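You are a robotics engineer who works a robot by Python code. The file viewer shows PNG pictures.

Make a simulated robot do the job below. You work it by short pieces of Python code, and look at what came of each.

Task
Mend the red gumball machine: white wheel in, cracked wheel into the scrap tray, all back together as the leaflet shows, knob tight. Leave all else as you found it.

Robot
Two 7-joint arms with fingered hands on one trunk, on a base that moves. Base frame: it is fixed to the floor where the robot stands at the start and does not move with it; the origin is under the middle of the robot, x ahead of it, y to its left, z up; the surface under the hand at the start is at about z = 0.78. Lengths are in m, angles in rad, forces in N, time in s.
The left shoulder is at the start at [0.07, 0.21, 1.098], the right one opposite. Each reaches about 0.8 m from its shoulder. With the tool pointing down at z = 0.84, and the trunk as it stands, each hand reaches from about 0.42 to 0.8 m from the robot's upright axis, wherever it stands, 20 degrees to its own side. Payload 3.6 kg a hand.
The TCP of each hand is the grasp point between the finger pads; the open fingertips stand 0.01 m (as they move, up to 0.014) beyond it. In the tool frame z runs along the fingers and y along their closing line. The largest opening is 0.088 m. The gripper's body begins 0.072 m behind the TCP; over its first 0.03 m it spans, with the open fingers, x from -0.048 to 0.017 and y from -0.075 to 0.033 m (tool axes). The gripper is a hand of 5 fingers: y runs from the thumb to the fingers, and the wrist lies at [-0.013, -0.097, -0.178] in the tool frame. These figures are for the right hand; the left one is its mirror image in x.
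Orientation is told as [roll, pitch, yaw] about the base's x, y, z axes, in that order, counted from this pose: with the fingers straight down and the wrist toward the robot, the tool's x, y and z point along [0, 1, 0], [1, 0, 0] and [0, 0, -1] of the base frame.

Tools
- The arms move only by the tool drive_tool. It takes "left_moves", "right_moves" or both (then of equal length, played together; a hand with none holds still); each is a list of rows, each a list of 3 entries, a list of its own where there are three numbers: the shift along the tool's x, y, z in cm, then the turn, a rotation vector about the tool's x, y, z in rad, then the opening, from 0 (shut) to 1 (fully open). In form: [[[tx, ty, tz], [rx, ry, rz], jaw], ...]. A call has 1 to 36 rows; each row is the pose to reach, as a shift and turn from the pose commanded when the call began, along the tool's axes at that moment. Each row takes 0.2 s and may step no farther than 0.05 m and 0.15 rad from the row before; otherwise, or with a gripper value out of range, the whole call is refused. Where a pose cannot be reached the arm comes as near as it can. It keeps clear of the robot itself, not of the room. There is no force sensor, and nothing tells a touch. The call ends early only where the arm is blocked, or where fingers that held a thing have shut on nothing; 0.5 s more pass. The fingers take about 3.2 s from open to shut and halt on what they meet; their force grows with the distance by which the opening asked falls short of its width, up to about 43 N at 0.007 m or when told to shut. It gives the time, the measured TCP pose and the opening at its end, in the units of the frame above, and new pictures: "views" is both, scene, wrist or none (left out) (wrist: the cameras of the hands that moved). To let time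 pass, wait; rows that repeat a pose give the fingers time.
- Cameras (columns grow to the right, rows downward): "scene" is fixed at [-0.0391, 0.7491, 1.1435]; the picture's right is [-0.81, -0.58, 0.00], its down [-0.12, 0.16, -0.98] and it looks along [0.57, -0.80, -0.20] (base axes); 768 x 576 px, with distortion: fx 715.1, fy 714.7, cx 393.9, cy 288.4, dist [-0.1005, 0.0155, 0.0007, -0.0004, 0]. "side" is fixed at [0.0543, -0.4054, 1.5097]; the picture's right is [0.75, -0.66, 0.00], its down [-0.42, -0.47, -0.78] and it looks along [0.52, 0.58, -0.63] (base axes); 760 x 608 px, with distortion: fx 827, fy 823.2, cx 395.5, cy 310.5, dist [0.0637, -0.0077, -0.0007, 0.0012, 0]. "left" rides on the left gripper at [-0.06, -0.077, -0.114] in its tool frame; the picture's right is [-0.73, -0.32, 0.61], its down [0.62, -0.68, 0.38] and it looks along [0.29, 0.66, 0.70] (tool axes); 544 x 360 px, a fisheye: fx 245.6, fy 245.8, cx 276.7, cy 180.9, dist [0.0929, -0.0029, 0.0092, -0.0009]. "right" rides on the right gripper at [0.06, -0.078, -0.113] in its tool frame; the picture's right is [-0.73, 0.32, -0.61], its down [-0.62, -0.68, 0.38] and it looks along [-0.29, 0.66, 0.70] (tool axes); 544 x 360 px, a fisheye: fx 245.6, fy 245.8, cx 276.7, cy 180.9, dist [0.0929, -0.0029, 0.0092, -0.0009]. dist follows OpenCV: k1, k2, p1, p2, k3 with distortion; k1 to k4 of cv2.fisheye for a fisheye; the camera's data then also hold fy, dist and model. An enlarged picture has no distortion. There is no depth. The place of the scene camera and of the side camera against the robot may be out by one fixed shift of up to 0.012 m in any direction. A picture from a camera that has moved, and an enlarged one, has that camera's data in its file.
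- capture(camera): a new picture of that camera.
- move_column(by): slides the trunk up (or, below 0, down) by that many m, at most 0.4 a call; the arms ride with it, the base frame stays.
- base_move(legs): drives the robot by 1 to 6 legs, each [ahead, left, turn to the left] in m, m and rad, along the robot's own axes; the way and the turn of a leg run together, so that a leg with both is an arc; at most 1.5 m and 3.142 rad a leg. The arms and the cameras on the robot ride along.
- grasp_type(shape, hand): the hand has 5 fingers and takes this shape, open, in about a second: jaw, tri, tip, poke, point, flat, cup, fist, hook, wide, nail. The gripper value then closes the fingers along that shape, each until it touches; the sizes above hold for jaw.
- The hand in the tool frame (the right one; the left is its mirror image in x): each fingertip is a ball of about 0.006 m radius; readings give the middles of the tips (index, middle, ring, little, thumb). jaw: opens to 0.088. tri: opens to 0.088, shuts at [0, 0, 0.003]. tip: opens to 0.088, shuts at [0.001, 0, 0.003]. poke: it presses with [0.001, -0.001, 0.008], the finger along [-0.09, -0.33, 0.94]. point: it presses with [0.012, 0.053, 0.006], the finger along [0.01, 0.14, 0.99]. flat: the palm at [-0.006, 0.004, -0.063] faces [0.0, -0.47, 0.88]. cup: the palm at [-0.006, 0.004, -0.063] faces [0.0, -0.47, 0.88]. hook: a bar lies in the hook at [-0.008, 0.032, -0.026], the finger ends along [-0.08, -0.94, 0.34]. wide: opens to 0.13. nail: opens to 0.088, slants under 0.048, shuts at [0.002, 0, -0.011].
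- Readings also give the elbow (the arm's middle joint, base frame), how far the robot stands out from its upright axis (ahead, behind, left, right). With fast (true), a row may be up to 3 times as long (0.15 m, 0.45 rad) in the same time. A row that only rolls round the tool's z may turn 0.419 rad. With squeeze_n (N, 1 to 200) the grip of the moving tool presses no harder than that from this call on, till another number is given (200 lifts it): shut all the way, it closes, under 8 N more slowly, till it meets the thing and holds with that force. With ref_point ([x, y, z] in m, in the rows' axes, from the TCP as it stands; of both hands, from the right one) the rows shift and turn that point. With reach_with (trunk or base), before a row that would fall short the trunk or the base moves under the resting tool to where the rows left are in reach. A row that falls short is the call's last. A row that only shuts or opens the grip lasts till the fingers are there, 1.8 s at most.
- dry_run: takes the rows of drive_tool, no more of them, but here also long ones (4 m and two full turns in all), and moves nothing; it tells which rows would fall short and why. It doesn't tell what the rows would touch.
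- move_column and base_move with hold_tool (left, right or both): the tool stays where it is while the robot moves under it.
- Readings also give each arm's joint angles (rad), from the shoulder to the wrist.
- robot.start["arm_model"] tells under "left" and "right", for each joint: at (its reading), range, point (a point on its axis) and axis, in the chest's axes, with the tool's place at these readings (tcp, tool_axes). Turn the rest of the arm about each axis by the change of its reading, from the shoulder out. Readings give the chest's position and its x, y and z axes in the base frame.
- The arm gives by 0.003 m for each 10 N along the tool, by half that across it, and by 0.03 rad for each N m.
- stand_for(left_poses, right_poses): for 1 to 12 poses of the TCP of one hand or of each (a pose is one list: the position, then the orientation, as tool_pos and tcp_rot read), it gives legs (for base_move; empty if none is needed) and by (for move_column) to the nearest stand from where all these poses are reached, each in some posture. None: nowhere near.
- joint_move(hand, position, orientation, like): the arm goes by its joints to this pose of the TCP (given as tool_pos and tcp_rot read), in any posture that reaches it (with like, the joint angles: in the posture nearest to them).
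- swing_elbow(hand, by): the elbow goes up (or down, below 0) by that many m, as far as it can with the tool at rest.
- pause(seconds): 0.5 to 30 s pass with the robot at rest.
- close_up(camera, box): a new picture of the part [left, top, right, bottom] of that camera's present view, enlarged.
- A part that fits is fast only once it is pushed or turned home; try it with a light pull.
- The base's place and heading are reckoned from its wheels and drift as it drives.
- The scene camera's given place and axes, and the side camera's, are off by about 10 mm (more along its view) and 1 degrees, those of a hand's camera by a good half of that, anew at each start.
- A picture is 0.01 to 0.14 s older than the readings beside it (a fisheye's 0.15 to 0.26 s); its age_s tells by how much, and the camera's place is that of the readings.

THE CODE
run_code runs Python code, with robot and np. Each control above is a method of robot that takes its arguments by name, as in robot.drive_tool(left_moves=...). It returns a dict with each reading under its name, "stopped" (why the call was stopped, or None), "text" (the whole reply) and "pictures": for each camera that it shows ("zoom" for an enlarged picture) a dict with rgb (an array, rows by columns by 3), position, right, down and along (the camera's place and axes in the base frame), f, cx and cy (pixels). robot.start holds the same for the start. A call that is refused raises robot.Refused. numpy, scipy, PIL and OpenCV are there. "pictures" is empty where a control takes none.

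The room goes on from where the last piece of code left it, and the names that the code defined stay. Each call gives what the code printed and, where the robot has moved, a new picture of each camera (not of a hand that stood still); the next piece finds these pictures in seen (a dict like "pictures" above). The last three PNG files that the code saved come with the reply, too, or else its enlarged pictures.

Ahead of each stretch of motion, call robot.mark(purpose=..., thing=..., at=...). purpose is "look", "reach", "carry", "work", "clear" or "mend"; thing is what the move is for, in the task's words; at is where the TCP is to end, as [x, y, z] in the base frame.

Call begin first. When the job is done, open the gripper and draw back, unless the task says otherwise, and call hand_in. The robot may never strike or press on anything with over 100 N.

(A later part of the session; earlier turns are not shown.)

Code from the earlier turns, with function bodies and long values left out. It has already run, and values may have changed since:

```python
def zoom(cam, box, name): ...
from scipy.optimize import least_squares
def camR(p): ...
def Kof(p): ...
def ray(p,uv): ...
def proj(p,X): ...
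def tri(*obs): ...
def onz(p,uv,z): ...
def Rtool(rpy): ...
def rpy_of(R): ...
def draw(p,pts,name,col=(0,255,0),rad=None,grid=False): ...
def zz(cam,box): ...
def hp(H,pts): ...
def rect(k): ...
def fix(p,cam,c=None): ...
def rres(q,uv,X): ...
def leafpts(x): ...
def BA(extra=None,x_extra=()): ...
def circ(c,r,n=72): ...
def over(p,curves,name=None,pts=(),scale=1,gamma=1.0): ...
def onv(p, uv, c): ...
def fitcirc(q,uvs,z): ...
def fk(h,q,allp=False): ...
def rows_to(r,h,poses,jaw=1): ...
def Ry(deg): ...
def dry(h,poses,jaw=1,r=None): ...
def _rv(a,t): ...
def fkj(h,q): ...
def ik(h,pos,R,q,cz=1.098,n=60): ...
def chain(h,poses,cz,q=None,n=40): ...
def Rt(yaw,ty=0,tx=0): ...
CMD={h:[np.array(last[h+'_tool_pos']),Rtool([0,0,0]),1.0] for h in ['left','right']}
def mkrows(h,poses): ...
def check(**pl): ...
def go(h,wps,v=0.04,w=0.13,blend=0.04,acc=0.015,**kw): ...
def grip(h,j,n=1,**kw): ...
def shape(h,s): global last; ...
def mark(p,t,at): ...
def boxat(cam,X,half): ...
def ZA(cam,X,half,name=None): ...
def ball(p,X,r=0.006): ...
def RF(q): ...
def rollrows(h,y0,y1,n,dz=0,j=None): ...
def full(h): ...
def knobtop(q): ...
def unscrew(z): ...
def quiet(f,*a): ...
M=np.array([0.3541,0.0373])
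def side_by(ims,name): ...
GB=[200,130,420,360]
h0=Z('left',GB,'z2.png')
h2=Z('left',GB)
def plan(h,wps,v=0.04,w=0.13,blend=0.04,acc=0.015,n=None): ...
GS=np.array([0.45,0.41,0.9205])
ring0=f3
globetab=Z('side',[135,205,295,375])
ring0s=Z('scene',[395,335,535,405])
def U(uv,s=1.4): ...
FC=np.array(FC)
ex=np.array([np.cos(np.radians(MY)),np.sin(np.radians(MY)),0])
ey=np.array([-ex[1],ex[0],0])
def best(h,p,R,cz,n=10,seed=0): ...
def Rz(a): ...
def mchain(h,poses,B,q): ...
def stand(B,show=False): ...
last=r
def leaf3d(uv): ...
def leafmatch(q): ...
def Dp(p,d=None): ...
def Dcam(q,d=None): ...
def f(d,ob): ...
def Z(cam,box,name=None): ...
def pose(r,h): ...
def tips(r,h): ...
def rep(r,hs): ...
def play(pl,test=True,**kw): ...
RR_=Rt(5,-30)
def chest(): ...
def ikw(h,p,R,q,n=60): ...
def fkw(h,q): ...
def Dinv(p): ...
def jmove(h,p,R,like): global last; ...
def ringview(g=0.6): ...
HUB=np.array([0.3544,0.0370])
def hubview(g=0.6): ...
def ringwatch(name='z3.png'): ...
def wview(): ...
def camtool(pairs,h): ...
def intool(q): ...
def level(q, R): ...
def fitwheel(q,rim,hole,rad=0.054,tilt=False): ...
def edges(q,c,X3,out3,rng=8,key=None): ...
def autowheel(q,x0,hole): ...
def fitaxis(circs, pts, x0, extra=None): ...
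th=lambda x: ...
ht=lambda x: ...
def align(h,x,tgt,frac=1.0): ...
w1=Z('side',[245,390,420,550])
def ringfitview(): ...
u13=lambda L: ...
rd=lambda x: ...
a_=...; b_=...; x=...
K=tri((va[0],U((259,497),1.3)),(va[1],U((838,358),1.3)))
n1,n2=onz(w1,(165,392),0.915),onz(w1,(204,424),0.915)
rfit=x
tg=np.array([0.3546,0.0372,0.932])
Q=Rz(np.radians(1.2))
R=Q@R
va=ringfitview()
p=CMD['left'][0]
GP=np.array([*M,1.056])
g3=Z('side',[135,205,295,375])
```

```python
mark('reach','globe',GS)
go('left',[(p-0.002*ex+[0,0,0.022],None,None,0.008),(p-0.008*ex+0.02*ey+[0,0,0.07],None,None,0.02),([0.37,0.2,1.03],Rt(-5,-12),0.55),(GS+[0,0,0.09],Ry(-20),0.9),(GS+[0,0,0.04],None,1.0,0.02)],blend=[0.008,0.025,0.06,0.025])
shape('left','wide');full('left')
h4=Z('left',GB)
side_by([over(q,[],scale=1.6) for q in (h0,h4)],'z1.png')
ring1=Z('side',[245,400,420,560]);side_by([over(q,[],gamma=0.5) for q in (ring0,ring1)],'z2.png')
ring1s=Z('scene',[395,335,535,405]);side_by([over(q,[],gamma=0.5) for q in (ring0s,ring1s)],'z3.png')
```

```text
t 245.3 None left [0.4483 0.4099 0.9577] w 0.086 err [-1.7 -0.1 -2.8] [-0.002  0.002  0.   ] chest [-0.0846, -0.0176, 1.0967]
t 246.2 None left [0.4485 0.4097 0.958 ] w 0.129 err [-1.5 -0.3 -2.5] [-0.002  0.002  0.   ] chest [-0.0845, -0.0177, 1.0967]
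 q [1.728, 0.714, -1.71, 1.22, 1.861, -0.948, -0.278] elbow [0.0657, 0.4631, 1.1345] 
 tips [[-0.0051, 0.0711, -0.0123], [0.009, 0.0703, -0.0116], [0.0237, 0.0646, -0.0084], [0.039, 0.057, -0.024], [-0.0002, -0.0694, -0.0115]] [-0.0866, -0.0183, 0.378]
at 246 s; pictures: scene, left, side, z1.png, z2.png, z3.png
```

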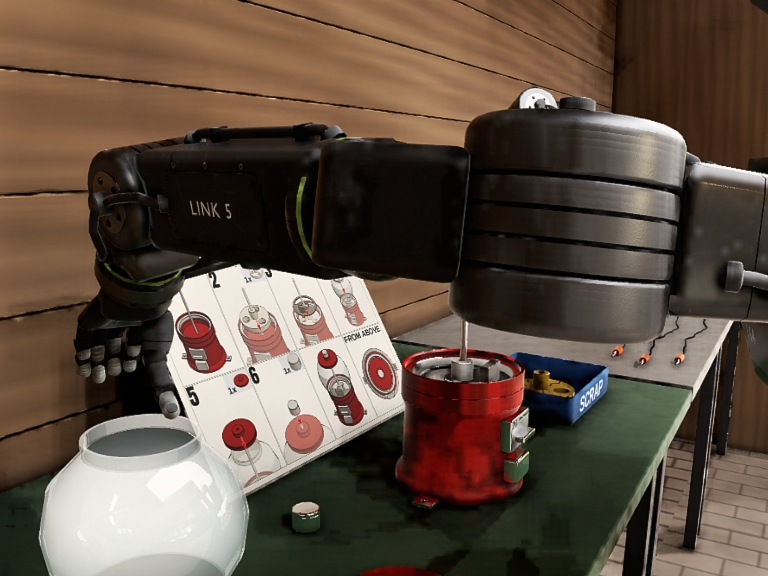

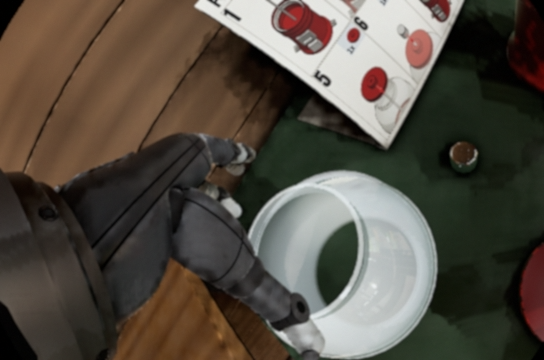

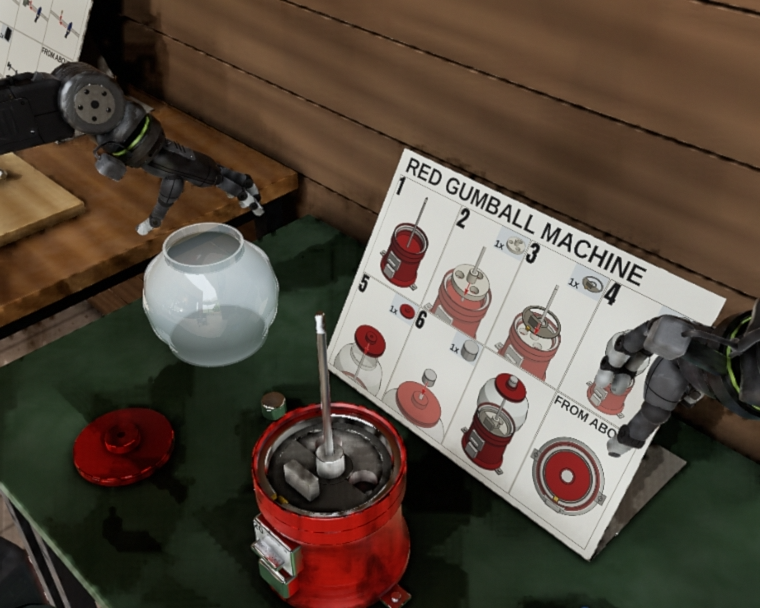

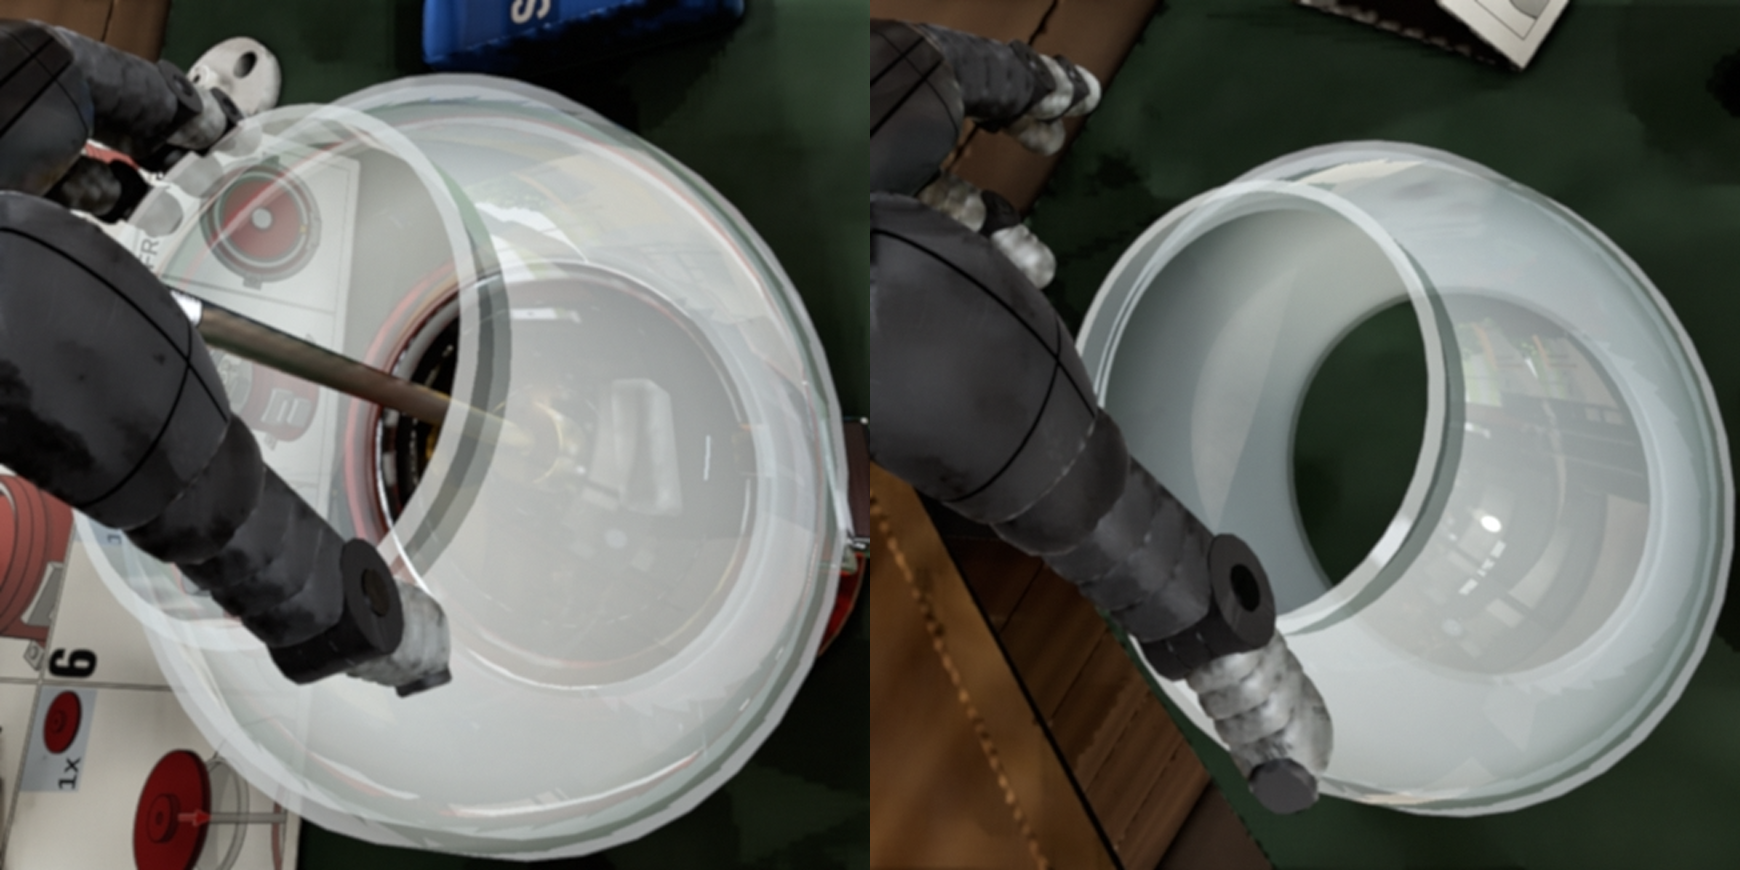

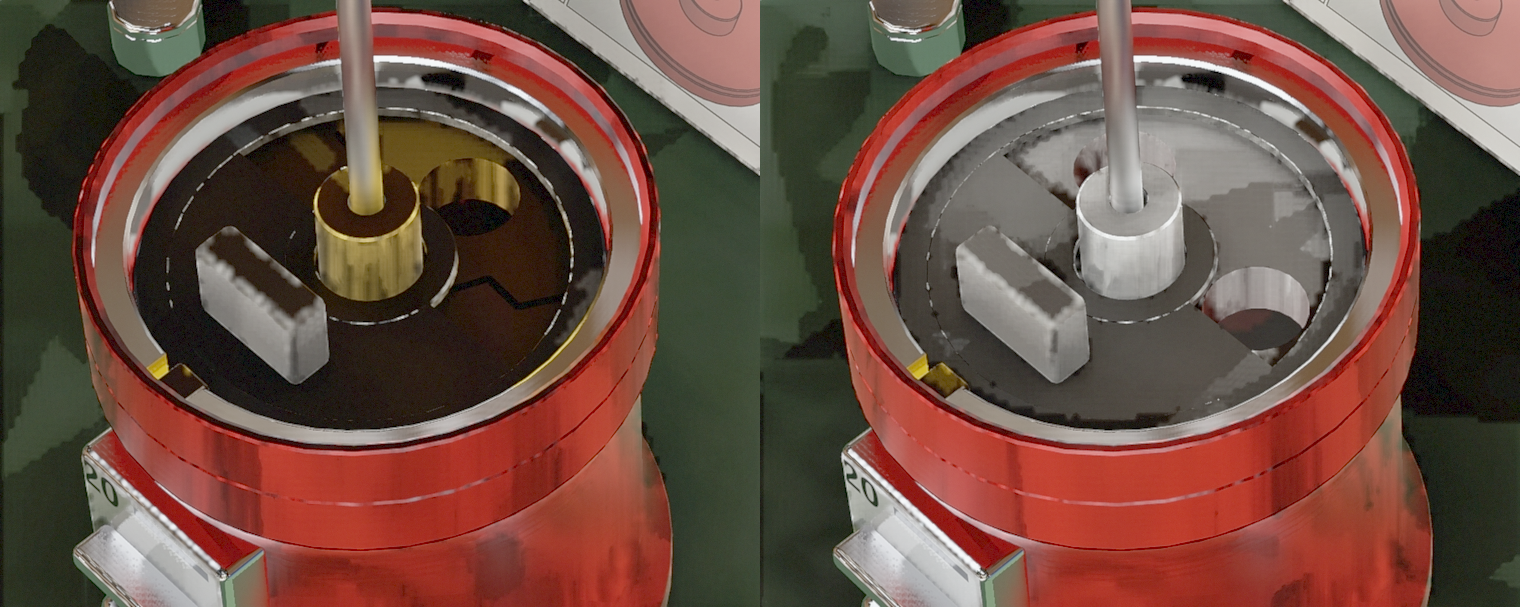

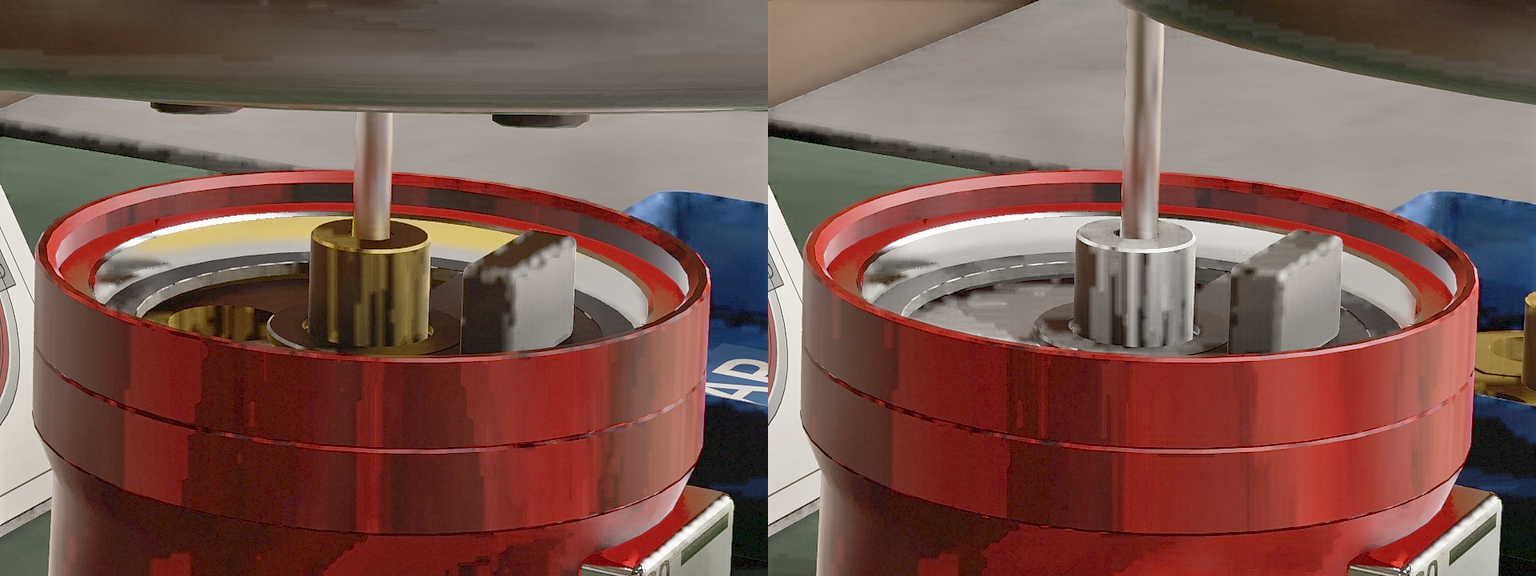

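```python
def fitlevel(q,uvs,rad,z0=0.0):
    c=level(q,Ry(0))
    so=least_squares(lambda x:[np.linalg.norm(onz(c,uv,x[2])[:2]-x[:2])-rad for uv in uvs],[0,0,z0]);return so.x,np.abs(so.fun).max()
nA=fitlevel(h0,[U(p,1.6) for p in [(320,103),(400,135),(455,205),(478,300),(468,400),(430,500),(385,560),(220,645),(130,612),(80,540),(230,135)]],0.0497)
nB=fitlevel(h4,[U((p[0]-870,p[1]),1.6) for p in [(1270,180),(1350,200),(1412,265),(1445,370),(1435,475),(1390,565),(1300,630),(1100,370),(1135,265),(1200,200)]],0.0497)
print(nA,nB)
d=Rz(np.radians(-20))@(nB[0]-np.array([nA[0][0]-0.0005,nA[0][1],nA[0][2]]));print(d)
GS2=CMD['left'][0]+d;print(GS2)
assert np.linalg.norm(GS2-GS)<0.008
go('left',[(GS2,None,0.93)],v=0.012)
grip('left',0.0,squeeze_n=13);full('left')
h5=Z('left',GB);side_by([h0['rgb'],h5['rgb']],'z1.png')
ZA('scene',GS2,0.07,'z2.png')
```

```text
(array([0.0003, 0.0078, 0.0082]), np.float64(0.0018140597445470141)) (array([ 0.0026,  0.0061, -0.041 ]), np.float64(0.0035563539478484438))
[ 0.002  -0.0025 -0.0492]
[0.452  0.4075 0.9113]
Traceback (most recent call last):
  File "code76", line 9, in <module>
    assert np.linalg.norm(GS2-GS)<0.008
           ^^^^^^^^^^^^^^^^^^^^^^^^^^^^
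AssertionError
at 246 s; pictures: none, as the robot has not moved
```

```python
nB=fitlevel(h4,[U((p[0]-870,p[1]),1.6) for p in [(1270,180),(1350,200),(1412,265),(1445,370),(1435,475),(1390,565),(1300,630),(1080,335),(1120,258),(1200,194)]],0.0497)
print(nA,nB)
side_by([over(level(q,Ry(0)),[circ(n[0],0.0497)],scale=1.6) for q,n in ((h0,nA),(h4,nB))],'z1.png')
q=ZA('scene',GS+[0,0,0.02],0.08);over(q,[ball(q,X) for X in tips(last,'left')]+[circ([0.449,0.4145,0.9295],0.0497)],'z2.png')
```

```text
(array([0.0003, 0.0078, 0.0082]), np.float64(0.0018140597445470141)) (array([-0.0009,  0.0063, -0.0311]), np.float64(0.0003803842906610552))
at 246 s; pictures: z1.png, z2.png
```

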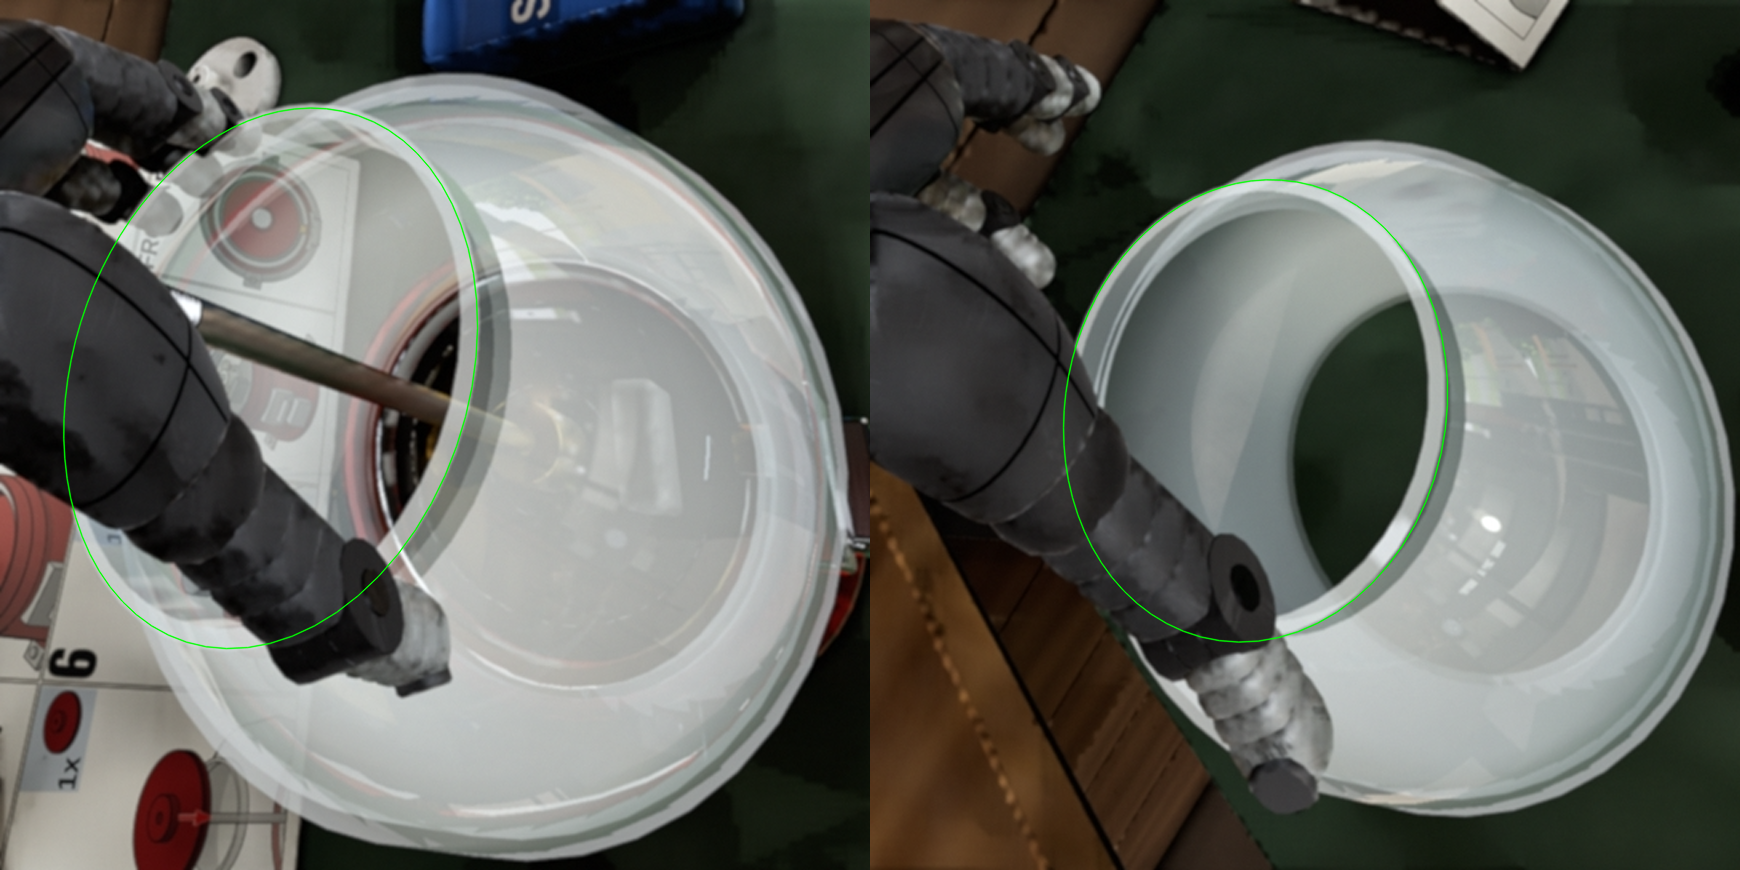

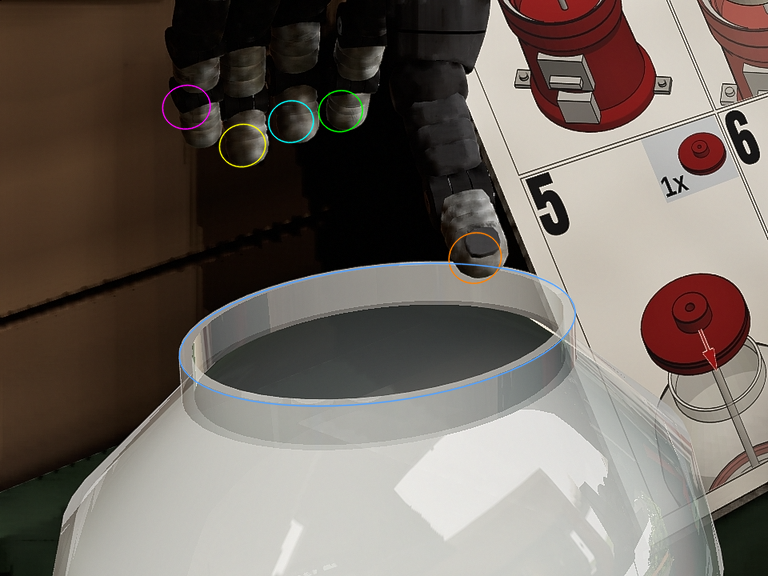

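```python
GS2=np.array([0.4485,0.4093,0.9205])
go('left',[(GS2,None,0.93)],v=0.012)
grip('left',0.0,squeeze_n=13);full('left')
h5=Z('left',GB);side_by([h0['rgb'],h5['rgb']],'z1.png')
q=ZA('scene',GS2,0.07,'z2.png')
```

```text
t 247.6 None left [0.448  0.4088 0.9197] w 0.1211 err [-0.5 -0.5 -0.8] [-0.002  0.002  0.   ] chest [-0.0845, -0.0177, 1.0969]
t 249.5 None left [0.448  0.41   0.9221] w 0.0935 err [-0.5  0.7  1.6] [-0.004 -0.003 -0.001] chest [-0.085, -0.0166, 1.0985]
 q [1.679, 0.719, -1.756, 1.232, 1.864, -0.857, -0.293] elbow [0.063, 0.4655, 1.1228] 
 tips [[-0.0048, 0.0531, 0.0018], [0.0091, 0.0518, 0.0031], [0.022, 0.0481, -0.0003], [0.0356, 0.0431, -0.013], [-0.0013, -0.0568, -0.0016]] [-0.0866, -0.0183, 0.378]
at 250 s; pictures: scene, left, side, z1.png, z2.png
```

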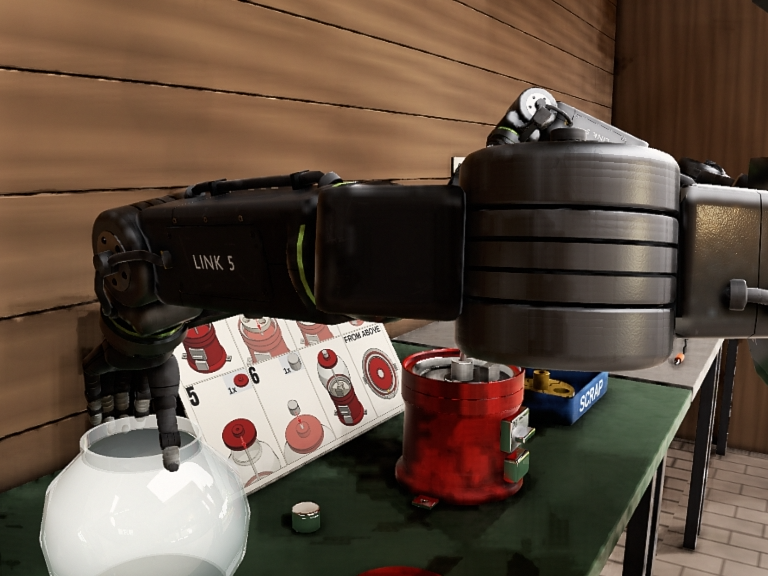

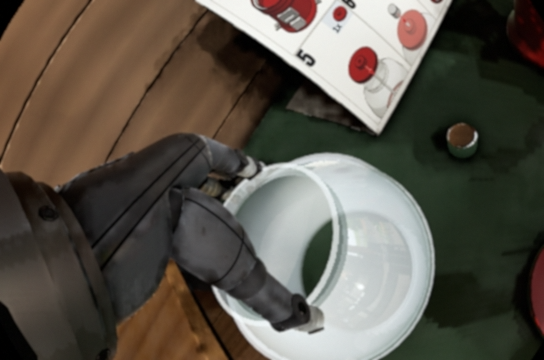

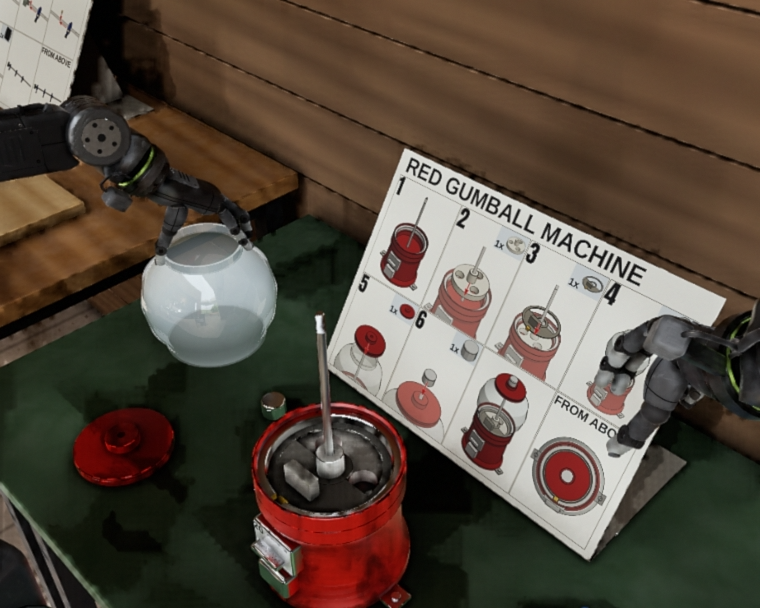

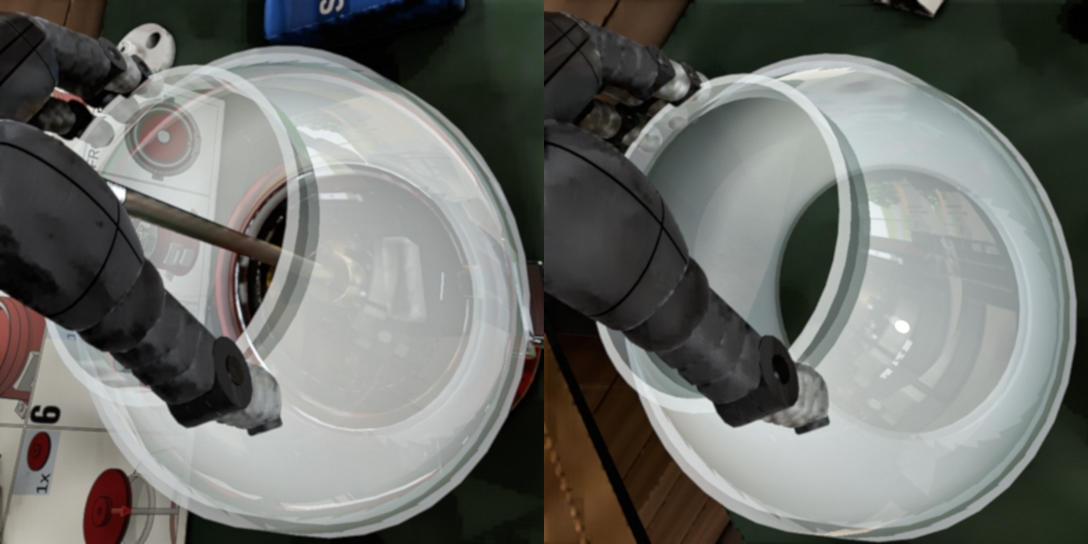

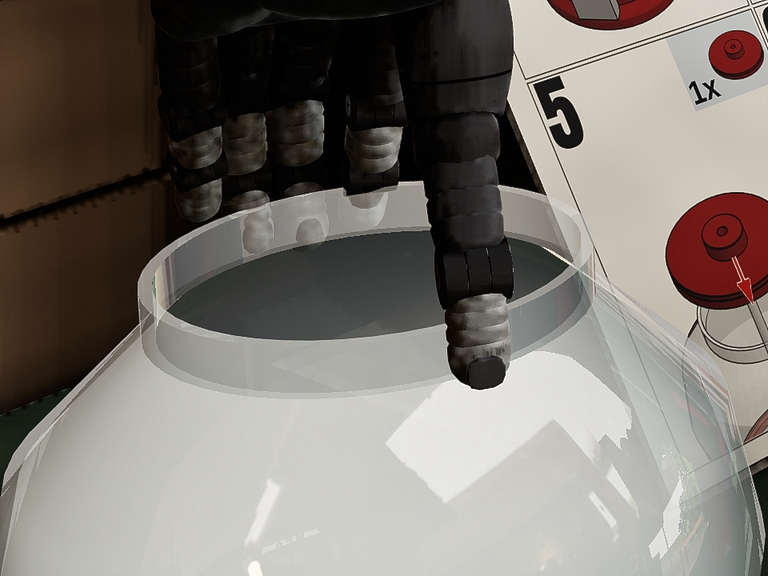

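```python
mark('carry','globe',GP)
go('left',[(GS2+[0,0,0.022],None,None)],v=0.006);full('left')
h6=Z('left',GB);side_by([h2['rgb'],h6['rgb']],'z1.png')
q=ZA('scene',GS2+[0,0,0.02],0.07,'z2.png')
YG=-40;RG_=Ry(YG);GP=np.array([*HUB,1.056])-0.0055*RG_[:,0]+0.002*RG_[:,1]
pl=plan('left',[([0.448,0.41,1.07],Ry(-15),None,0.028),([0.375,0.21,1.268],Ry(-28),None,0.032),(GP+[0,0,0.218],RG_,None,0.028),(GP+[0,0,0.05],None,None,0.026),(GP+[0,0,0.021],None,None,0.012)],blend=[0.06,0.07,0.045,0.01],acc=0.008)
print(len(pl),check(left=pl));print(np.array([p[0] for p in pl]))
```

```text
t 251.6 None left [0.4487 0.409  0.9425] w 0.0909 err [ 0.2 -0.3  0. ] [-0.002  0.001  0.002] chest [-0.0849, -0.0168, 1.0977]
 q [1.71, 0.719, -1.74, 1.236, 1.862, -0.902, -0.276] elbow [0.0655, 0.4631, 1.128] 
 tips [[-0.0055, 0.0498, 0.0019], [0.0091, 0.0518, 0.0031], [0.0232, 0.0491, -0.0005], [0.0346, 0.0425, -0.0138], [-0.0001, -0.0546, -0.0016]] [-0.0866, -0.0183, 0.378]
32 True
[[0.4485 0.4093 0.9485]
 [0.4484 0.4094 0.9622]
 [0.4483 0.4095 0.9836]
 [0.4482 0.4097 1.0108]
 [0.4472 0.4073 1.0382]
 [0.4444 0.3999 1.0645]
 [0.4392 0.3857 1.0907]
 [0.4319 0.3658 1.1138]
 [0.424  0.3441 1.1352]
 [0.4161 0.3225 1.1566]
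 [0.4082 0.3009 1.178 ]
 [0.4003 0.2792 1.1994]
 [0.3924 0.2576 1.2209]
 [0.3848 0.2342 1.2403]
 [0.378  0.208  1.2552]
 [0.3727 0.1825 1.2643]
 [0.3683 0.1558 1.2692]
 [0.3647 0.1286 1.2707]
 [0.3612 0.1013 1.2717]
 [0.3578 0.0746 1.2725]
 [0.3553 0.0542 1.2695]
 [0.3536 0.0411 1.2608]
 [0.3527 0.0335 1.2461]
 [0.3524 0.0315 1.2235]
 [0.3524 0.0315 1.1979]
 [0.3524 0.0315 1.1724]
 [0.3524 0.0315 1.1468]
 [0.3524 0.0315 1.1231]
 [0.3524 0.0315 1.1068]
 [0.3524 0.0315 1.095 ]
 [0.3524 0.0315 1.0834]
 [0.3524 0.0315 1.077 ]]
at 252 s; pictures: scene, left, side, z1.png, z2.png
```

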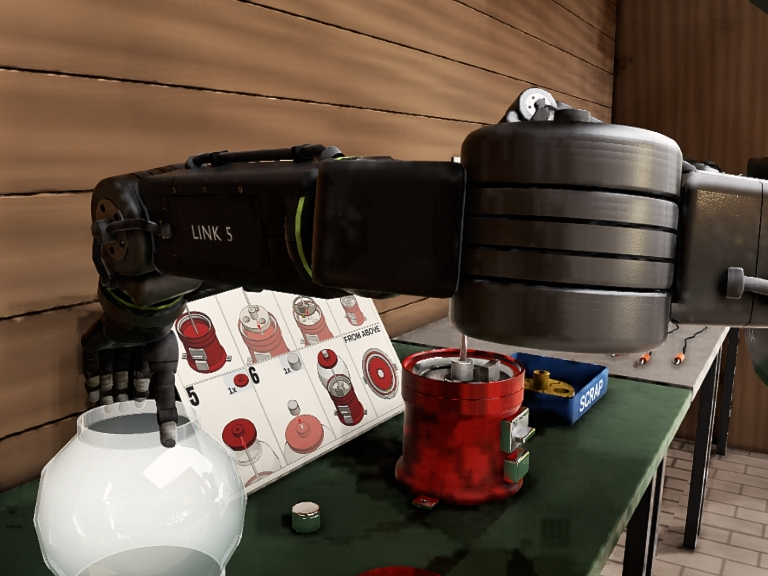

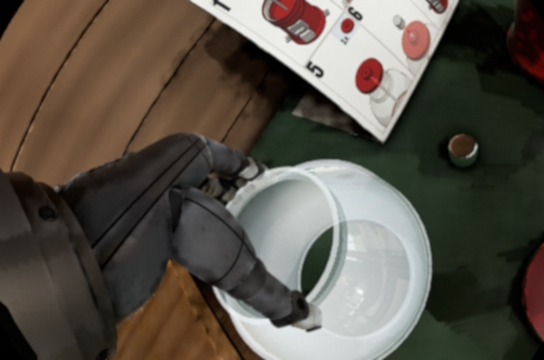

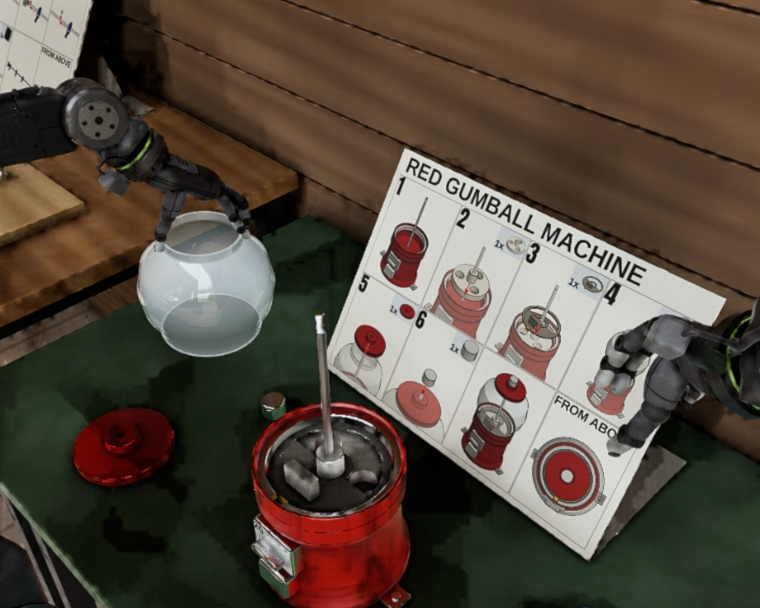

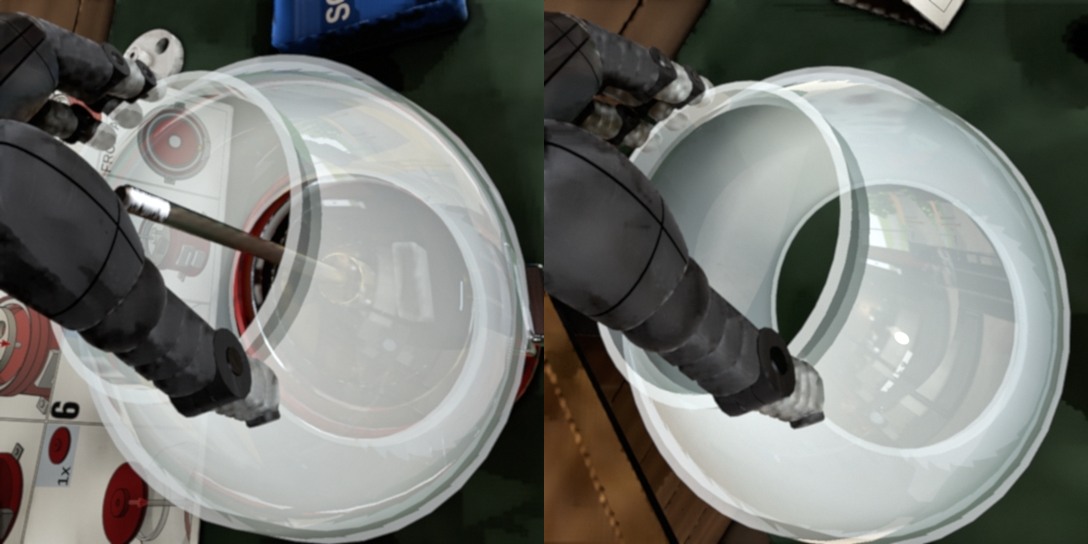

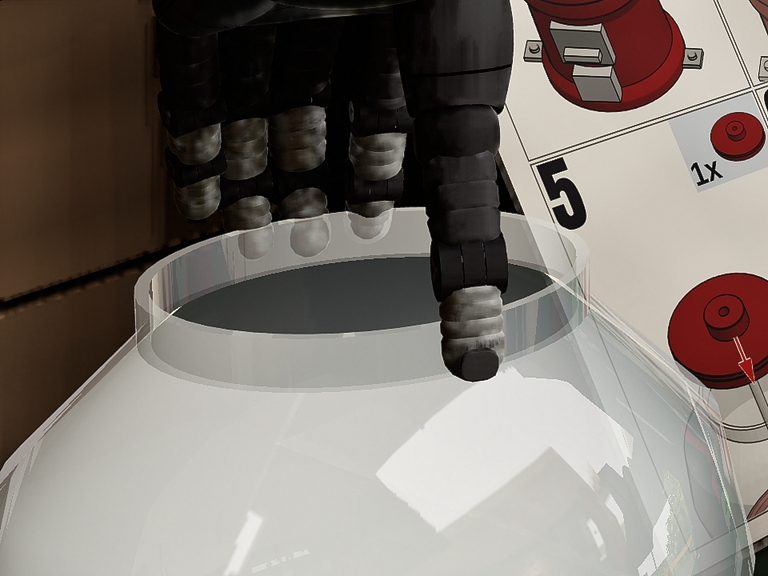

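```python
q2=Z('side',[150,165,270,275]);over(q2,[ball(q2,X) for X in tips(last,'left')],'z1.png')
xf,a_,b_=fitaxis([(q,[(135,287),(165,256),(230,230),(320,212),(420,207),(520,215),(588,248),(560,287),(420,326),(300,340),(200,333),(150,311)],0,0.0497),
 (h6,[(205,80),(255,97),(290,140),(307,200),(303,255),(280,318),(245,362),(160,408),(100,392),(62,345),(100,137),(150,97)],0,0.0497)],[],[0.448,0.4145,0.945,0,0])
print(xf,a_,b_);n=np.array([xf[3],xf[4],1]);print('depth mm',np.round(-(tips(last,'left')-xf[:3])@n*1000,1))
```

```text
[ 0.4494  0.4159  0.9466  0.0329 -0.0402] 0.0016 0.0007
depth mm [  3.3   4.8   1.8 -10.9   4.6]
at 252 s; pictures: z1.png
```

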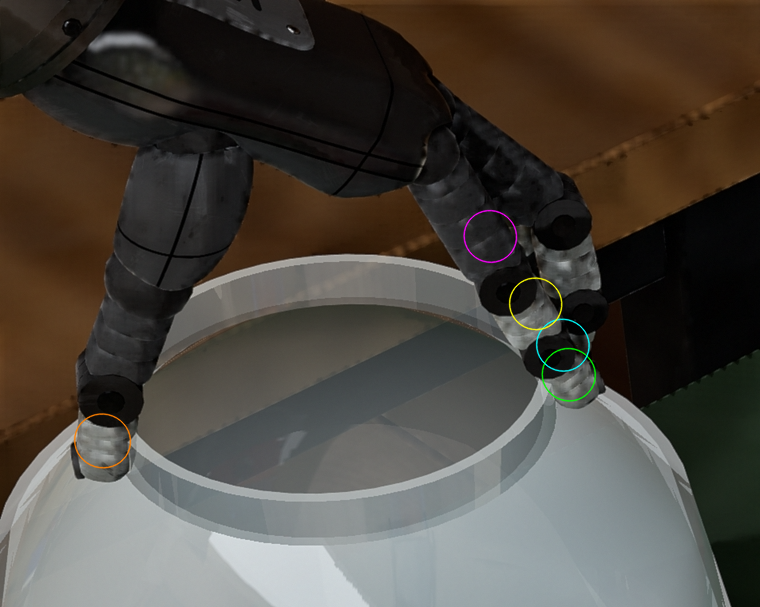

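```python
GS3=GS2+[-0.0005,0.0,-0.0048]
mark('mend','globe',GS3)
go('left',[(GS2+[0,0,0.002],None,None)],v=0.006)
grip('left',0.88)
go('left',[(GS3,None,None)],v=0.005)
grip('left',0.0,squeeze_n=13);full('left')
h5=Z('left',GB)
mark('carry','globe',GP)
go('left',[(GS3+[0,0,0.022],None,None)],v=0.006);full('left')
h6=Z('left',GB);side_by([h2['rgb'],h5['rgb'],h6['rgb']],'z1.png')
q=ZA('scene',GS2+[0,0,0.02],0.07,'z2.png')
```

```text
t 252.9 None left [0.4491 0.4096 0.9282] w 0.0907 err [0.6 0.3 5.7] [-0.003 -0.004  0.001] chest [-0.0866, -0.0172, 1.0976]
t 254.2 None left [0.4486 0.4083 0.9226] w 0.1153 err [ 0.1 -1.   0.1] [-0.002  0.001  0.001] chest [-0.0847, -0.0177, 1.0982]
t 255.0 None left [0.4485 0.4089 0.9151] w 0.1154 err [ 0.5 -0.4 -0.6] [-0.002  0.001  0.001] chest [-0.0847, -0.0176, 1.0982]
t 256.8 None left [0.4481 0.4084 0.9167] w 0.1029 err [ 0.1 -0.9  1. ] [-0.004 -0.002  0.002] chest [-0.0852, -0.0181, 1.0982]
 q [1.658, 0.719, -1.738, 1.236, 1.841, -0.857, -0.283] elbow [0.0618, 0.4644, 1.1148] 
 tips [[-0.0047, 0.0526, 0.0019], [0.009, 0.0539, 0.0005], [0.0233, 0.0506, -0.0006], [0.0348, 0.0444, -0.0146], [-0.0001, -0.0602, -0.0059]] [-0.0866, -0.0183, 0.378]
t 258.2 None left [0.4485 0.4091 0.9349] w 0.0928 err [ 0.5 -0.2 -2.8] [-0.002 -0.002  0.003] chest [-0.0845, -0.0174, 1.0981]
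 q [1.689, 0.723, -1.719, 1.236, 1.845, -0.904, -0.276] elbow [0.0665, 0.4618, 1.1246] 
 tips [[-0.0056, 0.0471, 0.0027], [0.0084, 0.0512, 0.0019], [0.023, 0.0495, 0.0009], [0.0366, 0.0447, -0.0143], [-0.0007, -0.0543, -0.0005]] [-0.0866, -0.0183, 0.378]
at 258 s; pictures: scene, left, side, z1.png, z2.png
```

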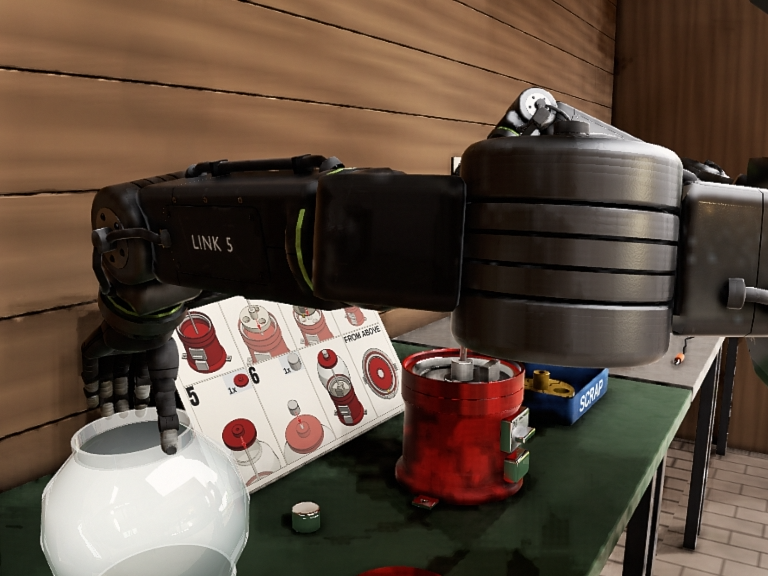

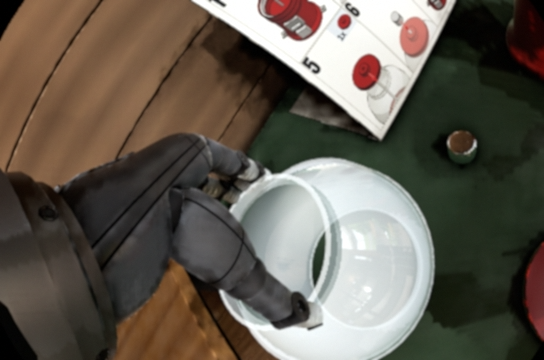

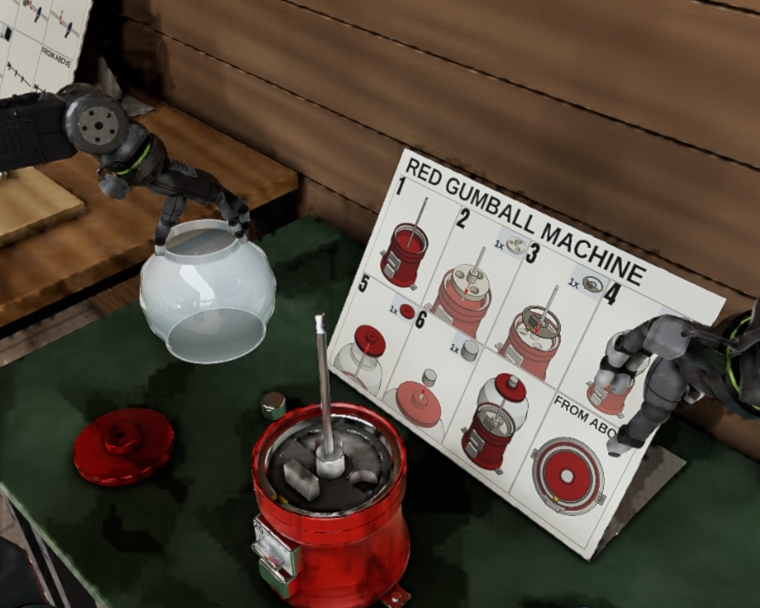

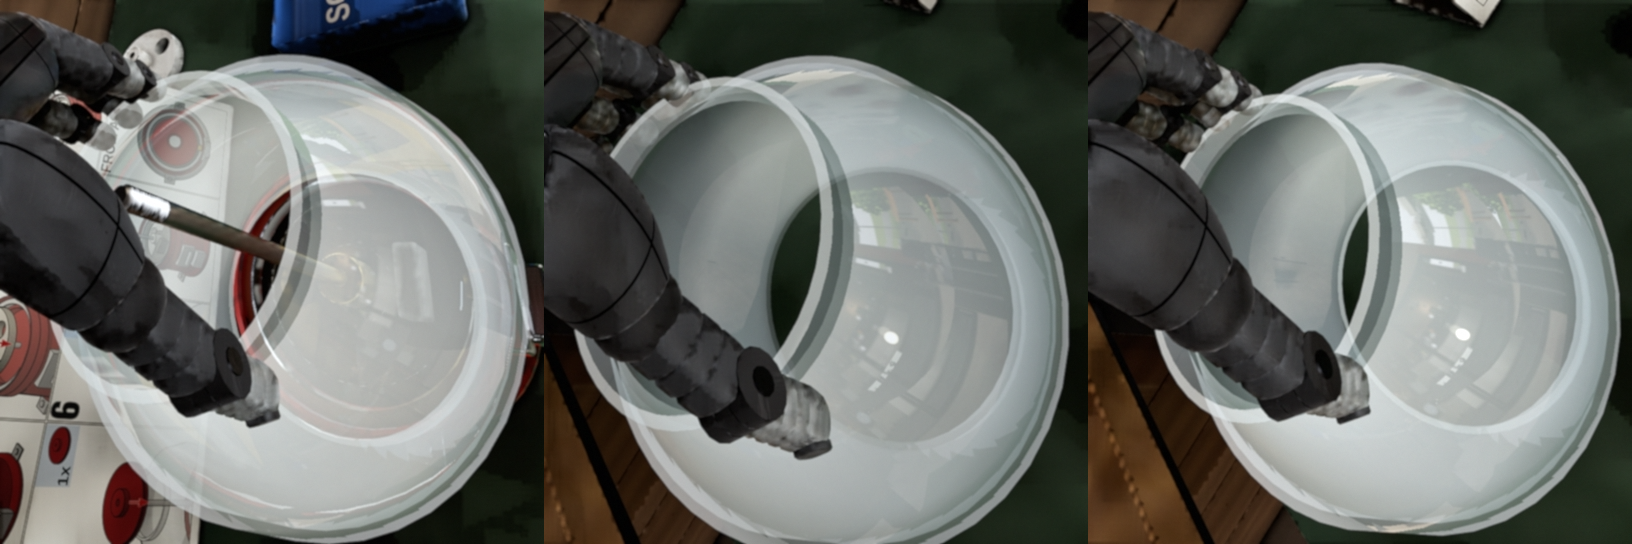

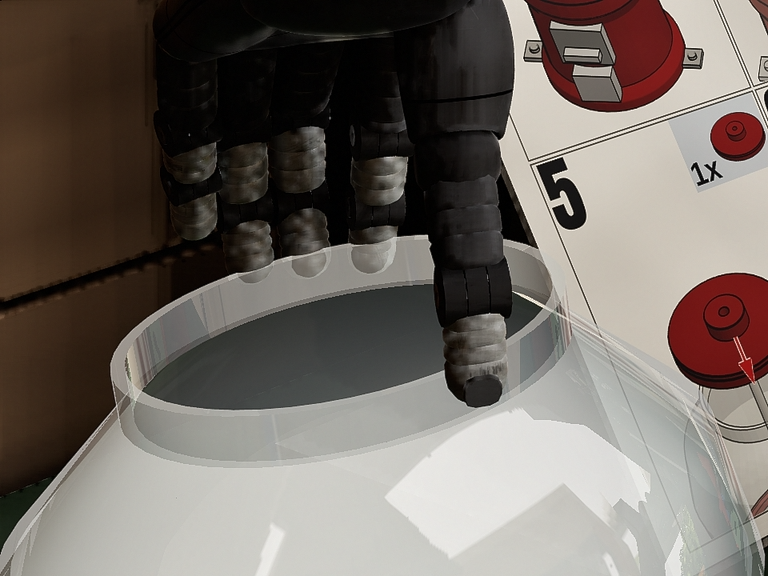

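```python
mark('mend','globe',GS3)
go('left',[(CMD['left'][0]+[0,0,-0.007],None,None)],v=0.004)
grip('left',0.95);full('left')
h7=Z('left',GB)
side_by([over(q,[],scale=1.6) for q in (h2,h7)],'z1.png')
q=ZA('scene',GS2+[0,0,0.01],0.07);over(q,[circ([0.449,0.4145,0.9295],0.0497)],'z2.png')
g3=Z('side',[135,205,295,375]);over(g3,[circ([0.449,0.4145,0.9295],0.0497),circ([0.449,0.4145,0.78],0.067)],'z3.png')
```

```text
t 259.1 None left [0.4479 0.4088 0.9313] w 0.0864 err [-0.1 -0.5  0.6] [-0.001 -0.002  0.003] chest [-0.0847, -0.0177, 1.0982]
t 260.6 None left [0.4478 0.4092 0.9307] w 0.1243 err [-0.2 -0.1  0. ] [-0.002 -0.002  0.003] chest [-0.0847, -0.0177, 1.0982]
 q [1.677, 0.724, -1.719, 1.241, 1.838, -0.894, -0.276] elbow [0.0611, 0.4645, 1.1193] 
 tips [[-0.0058, 0.0673, -0.0092], [0.0101, 0.0679, -0.0089], [0.0233, 0.0682, -0.0108], [0.0376, 0.063, -0.0292], [-0.0004, -0.0686, -0.0096]] [-0.0866, -0.0183, 0.378]
at 261 s; pictures: scene, left, side, z1.png, z2.png, z3.png
```

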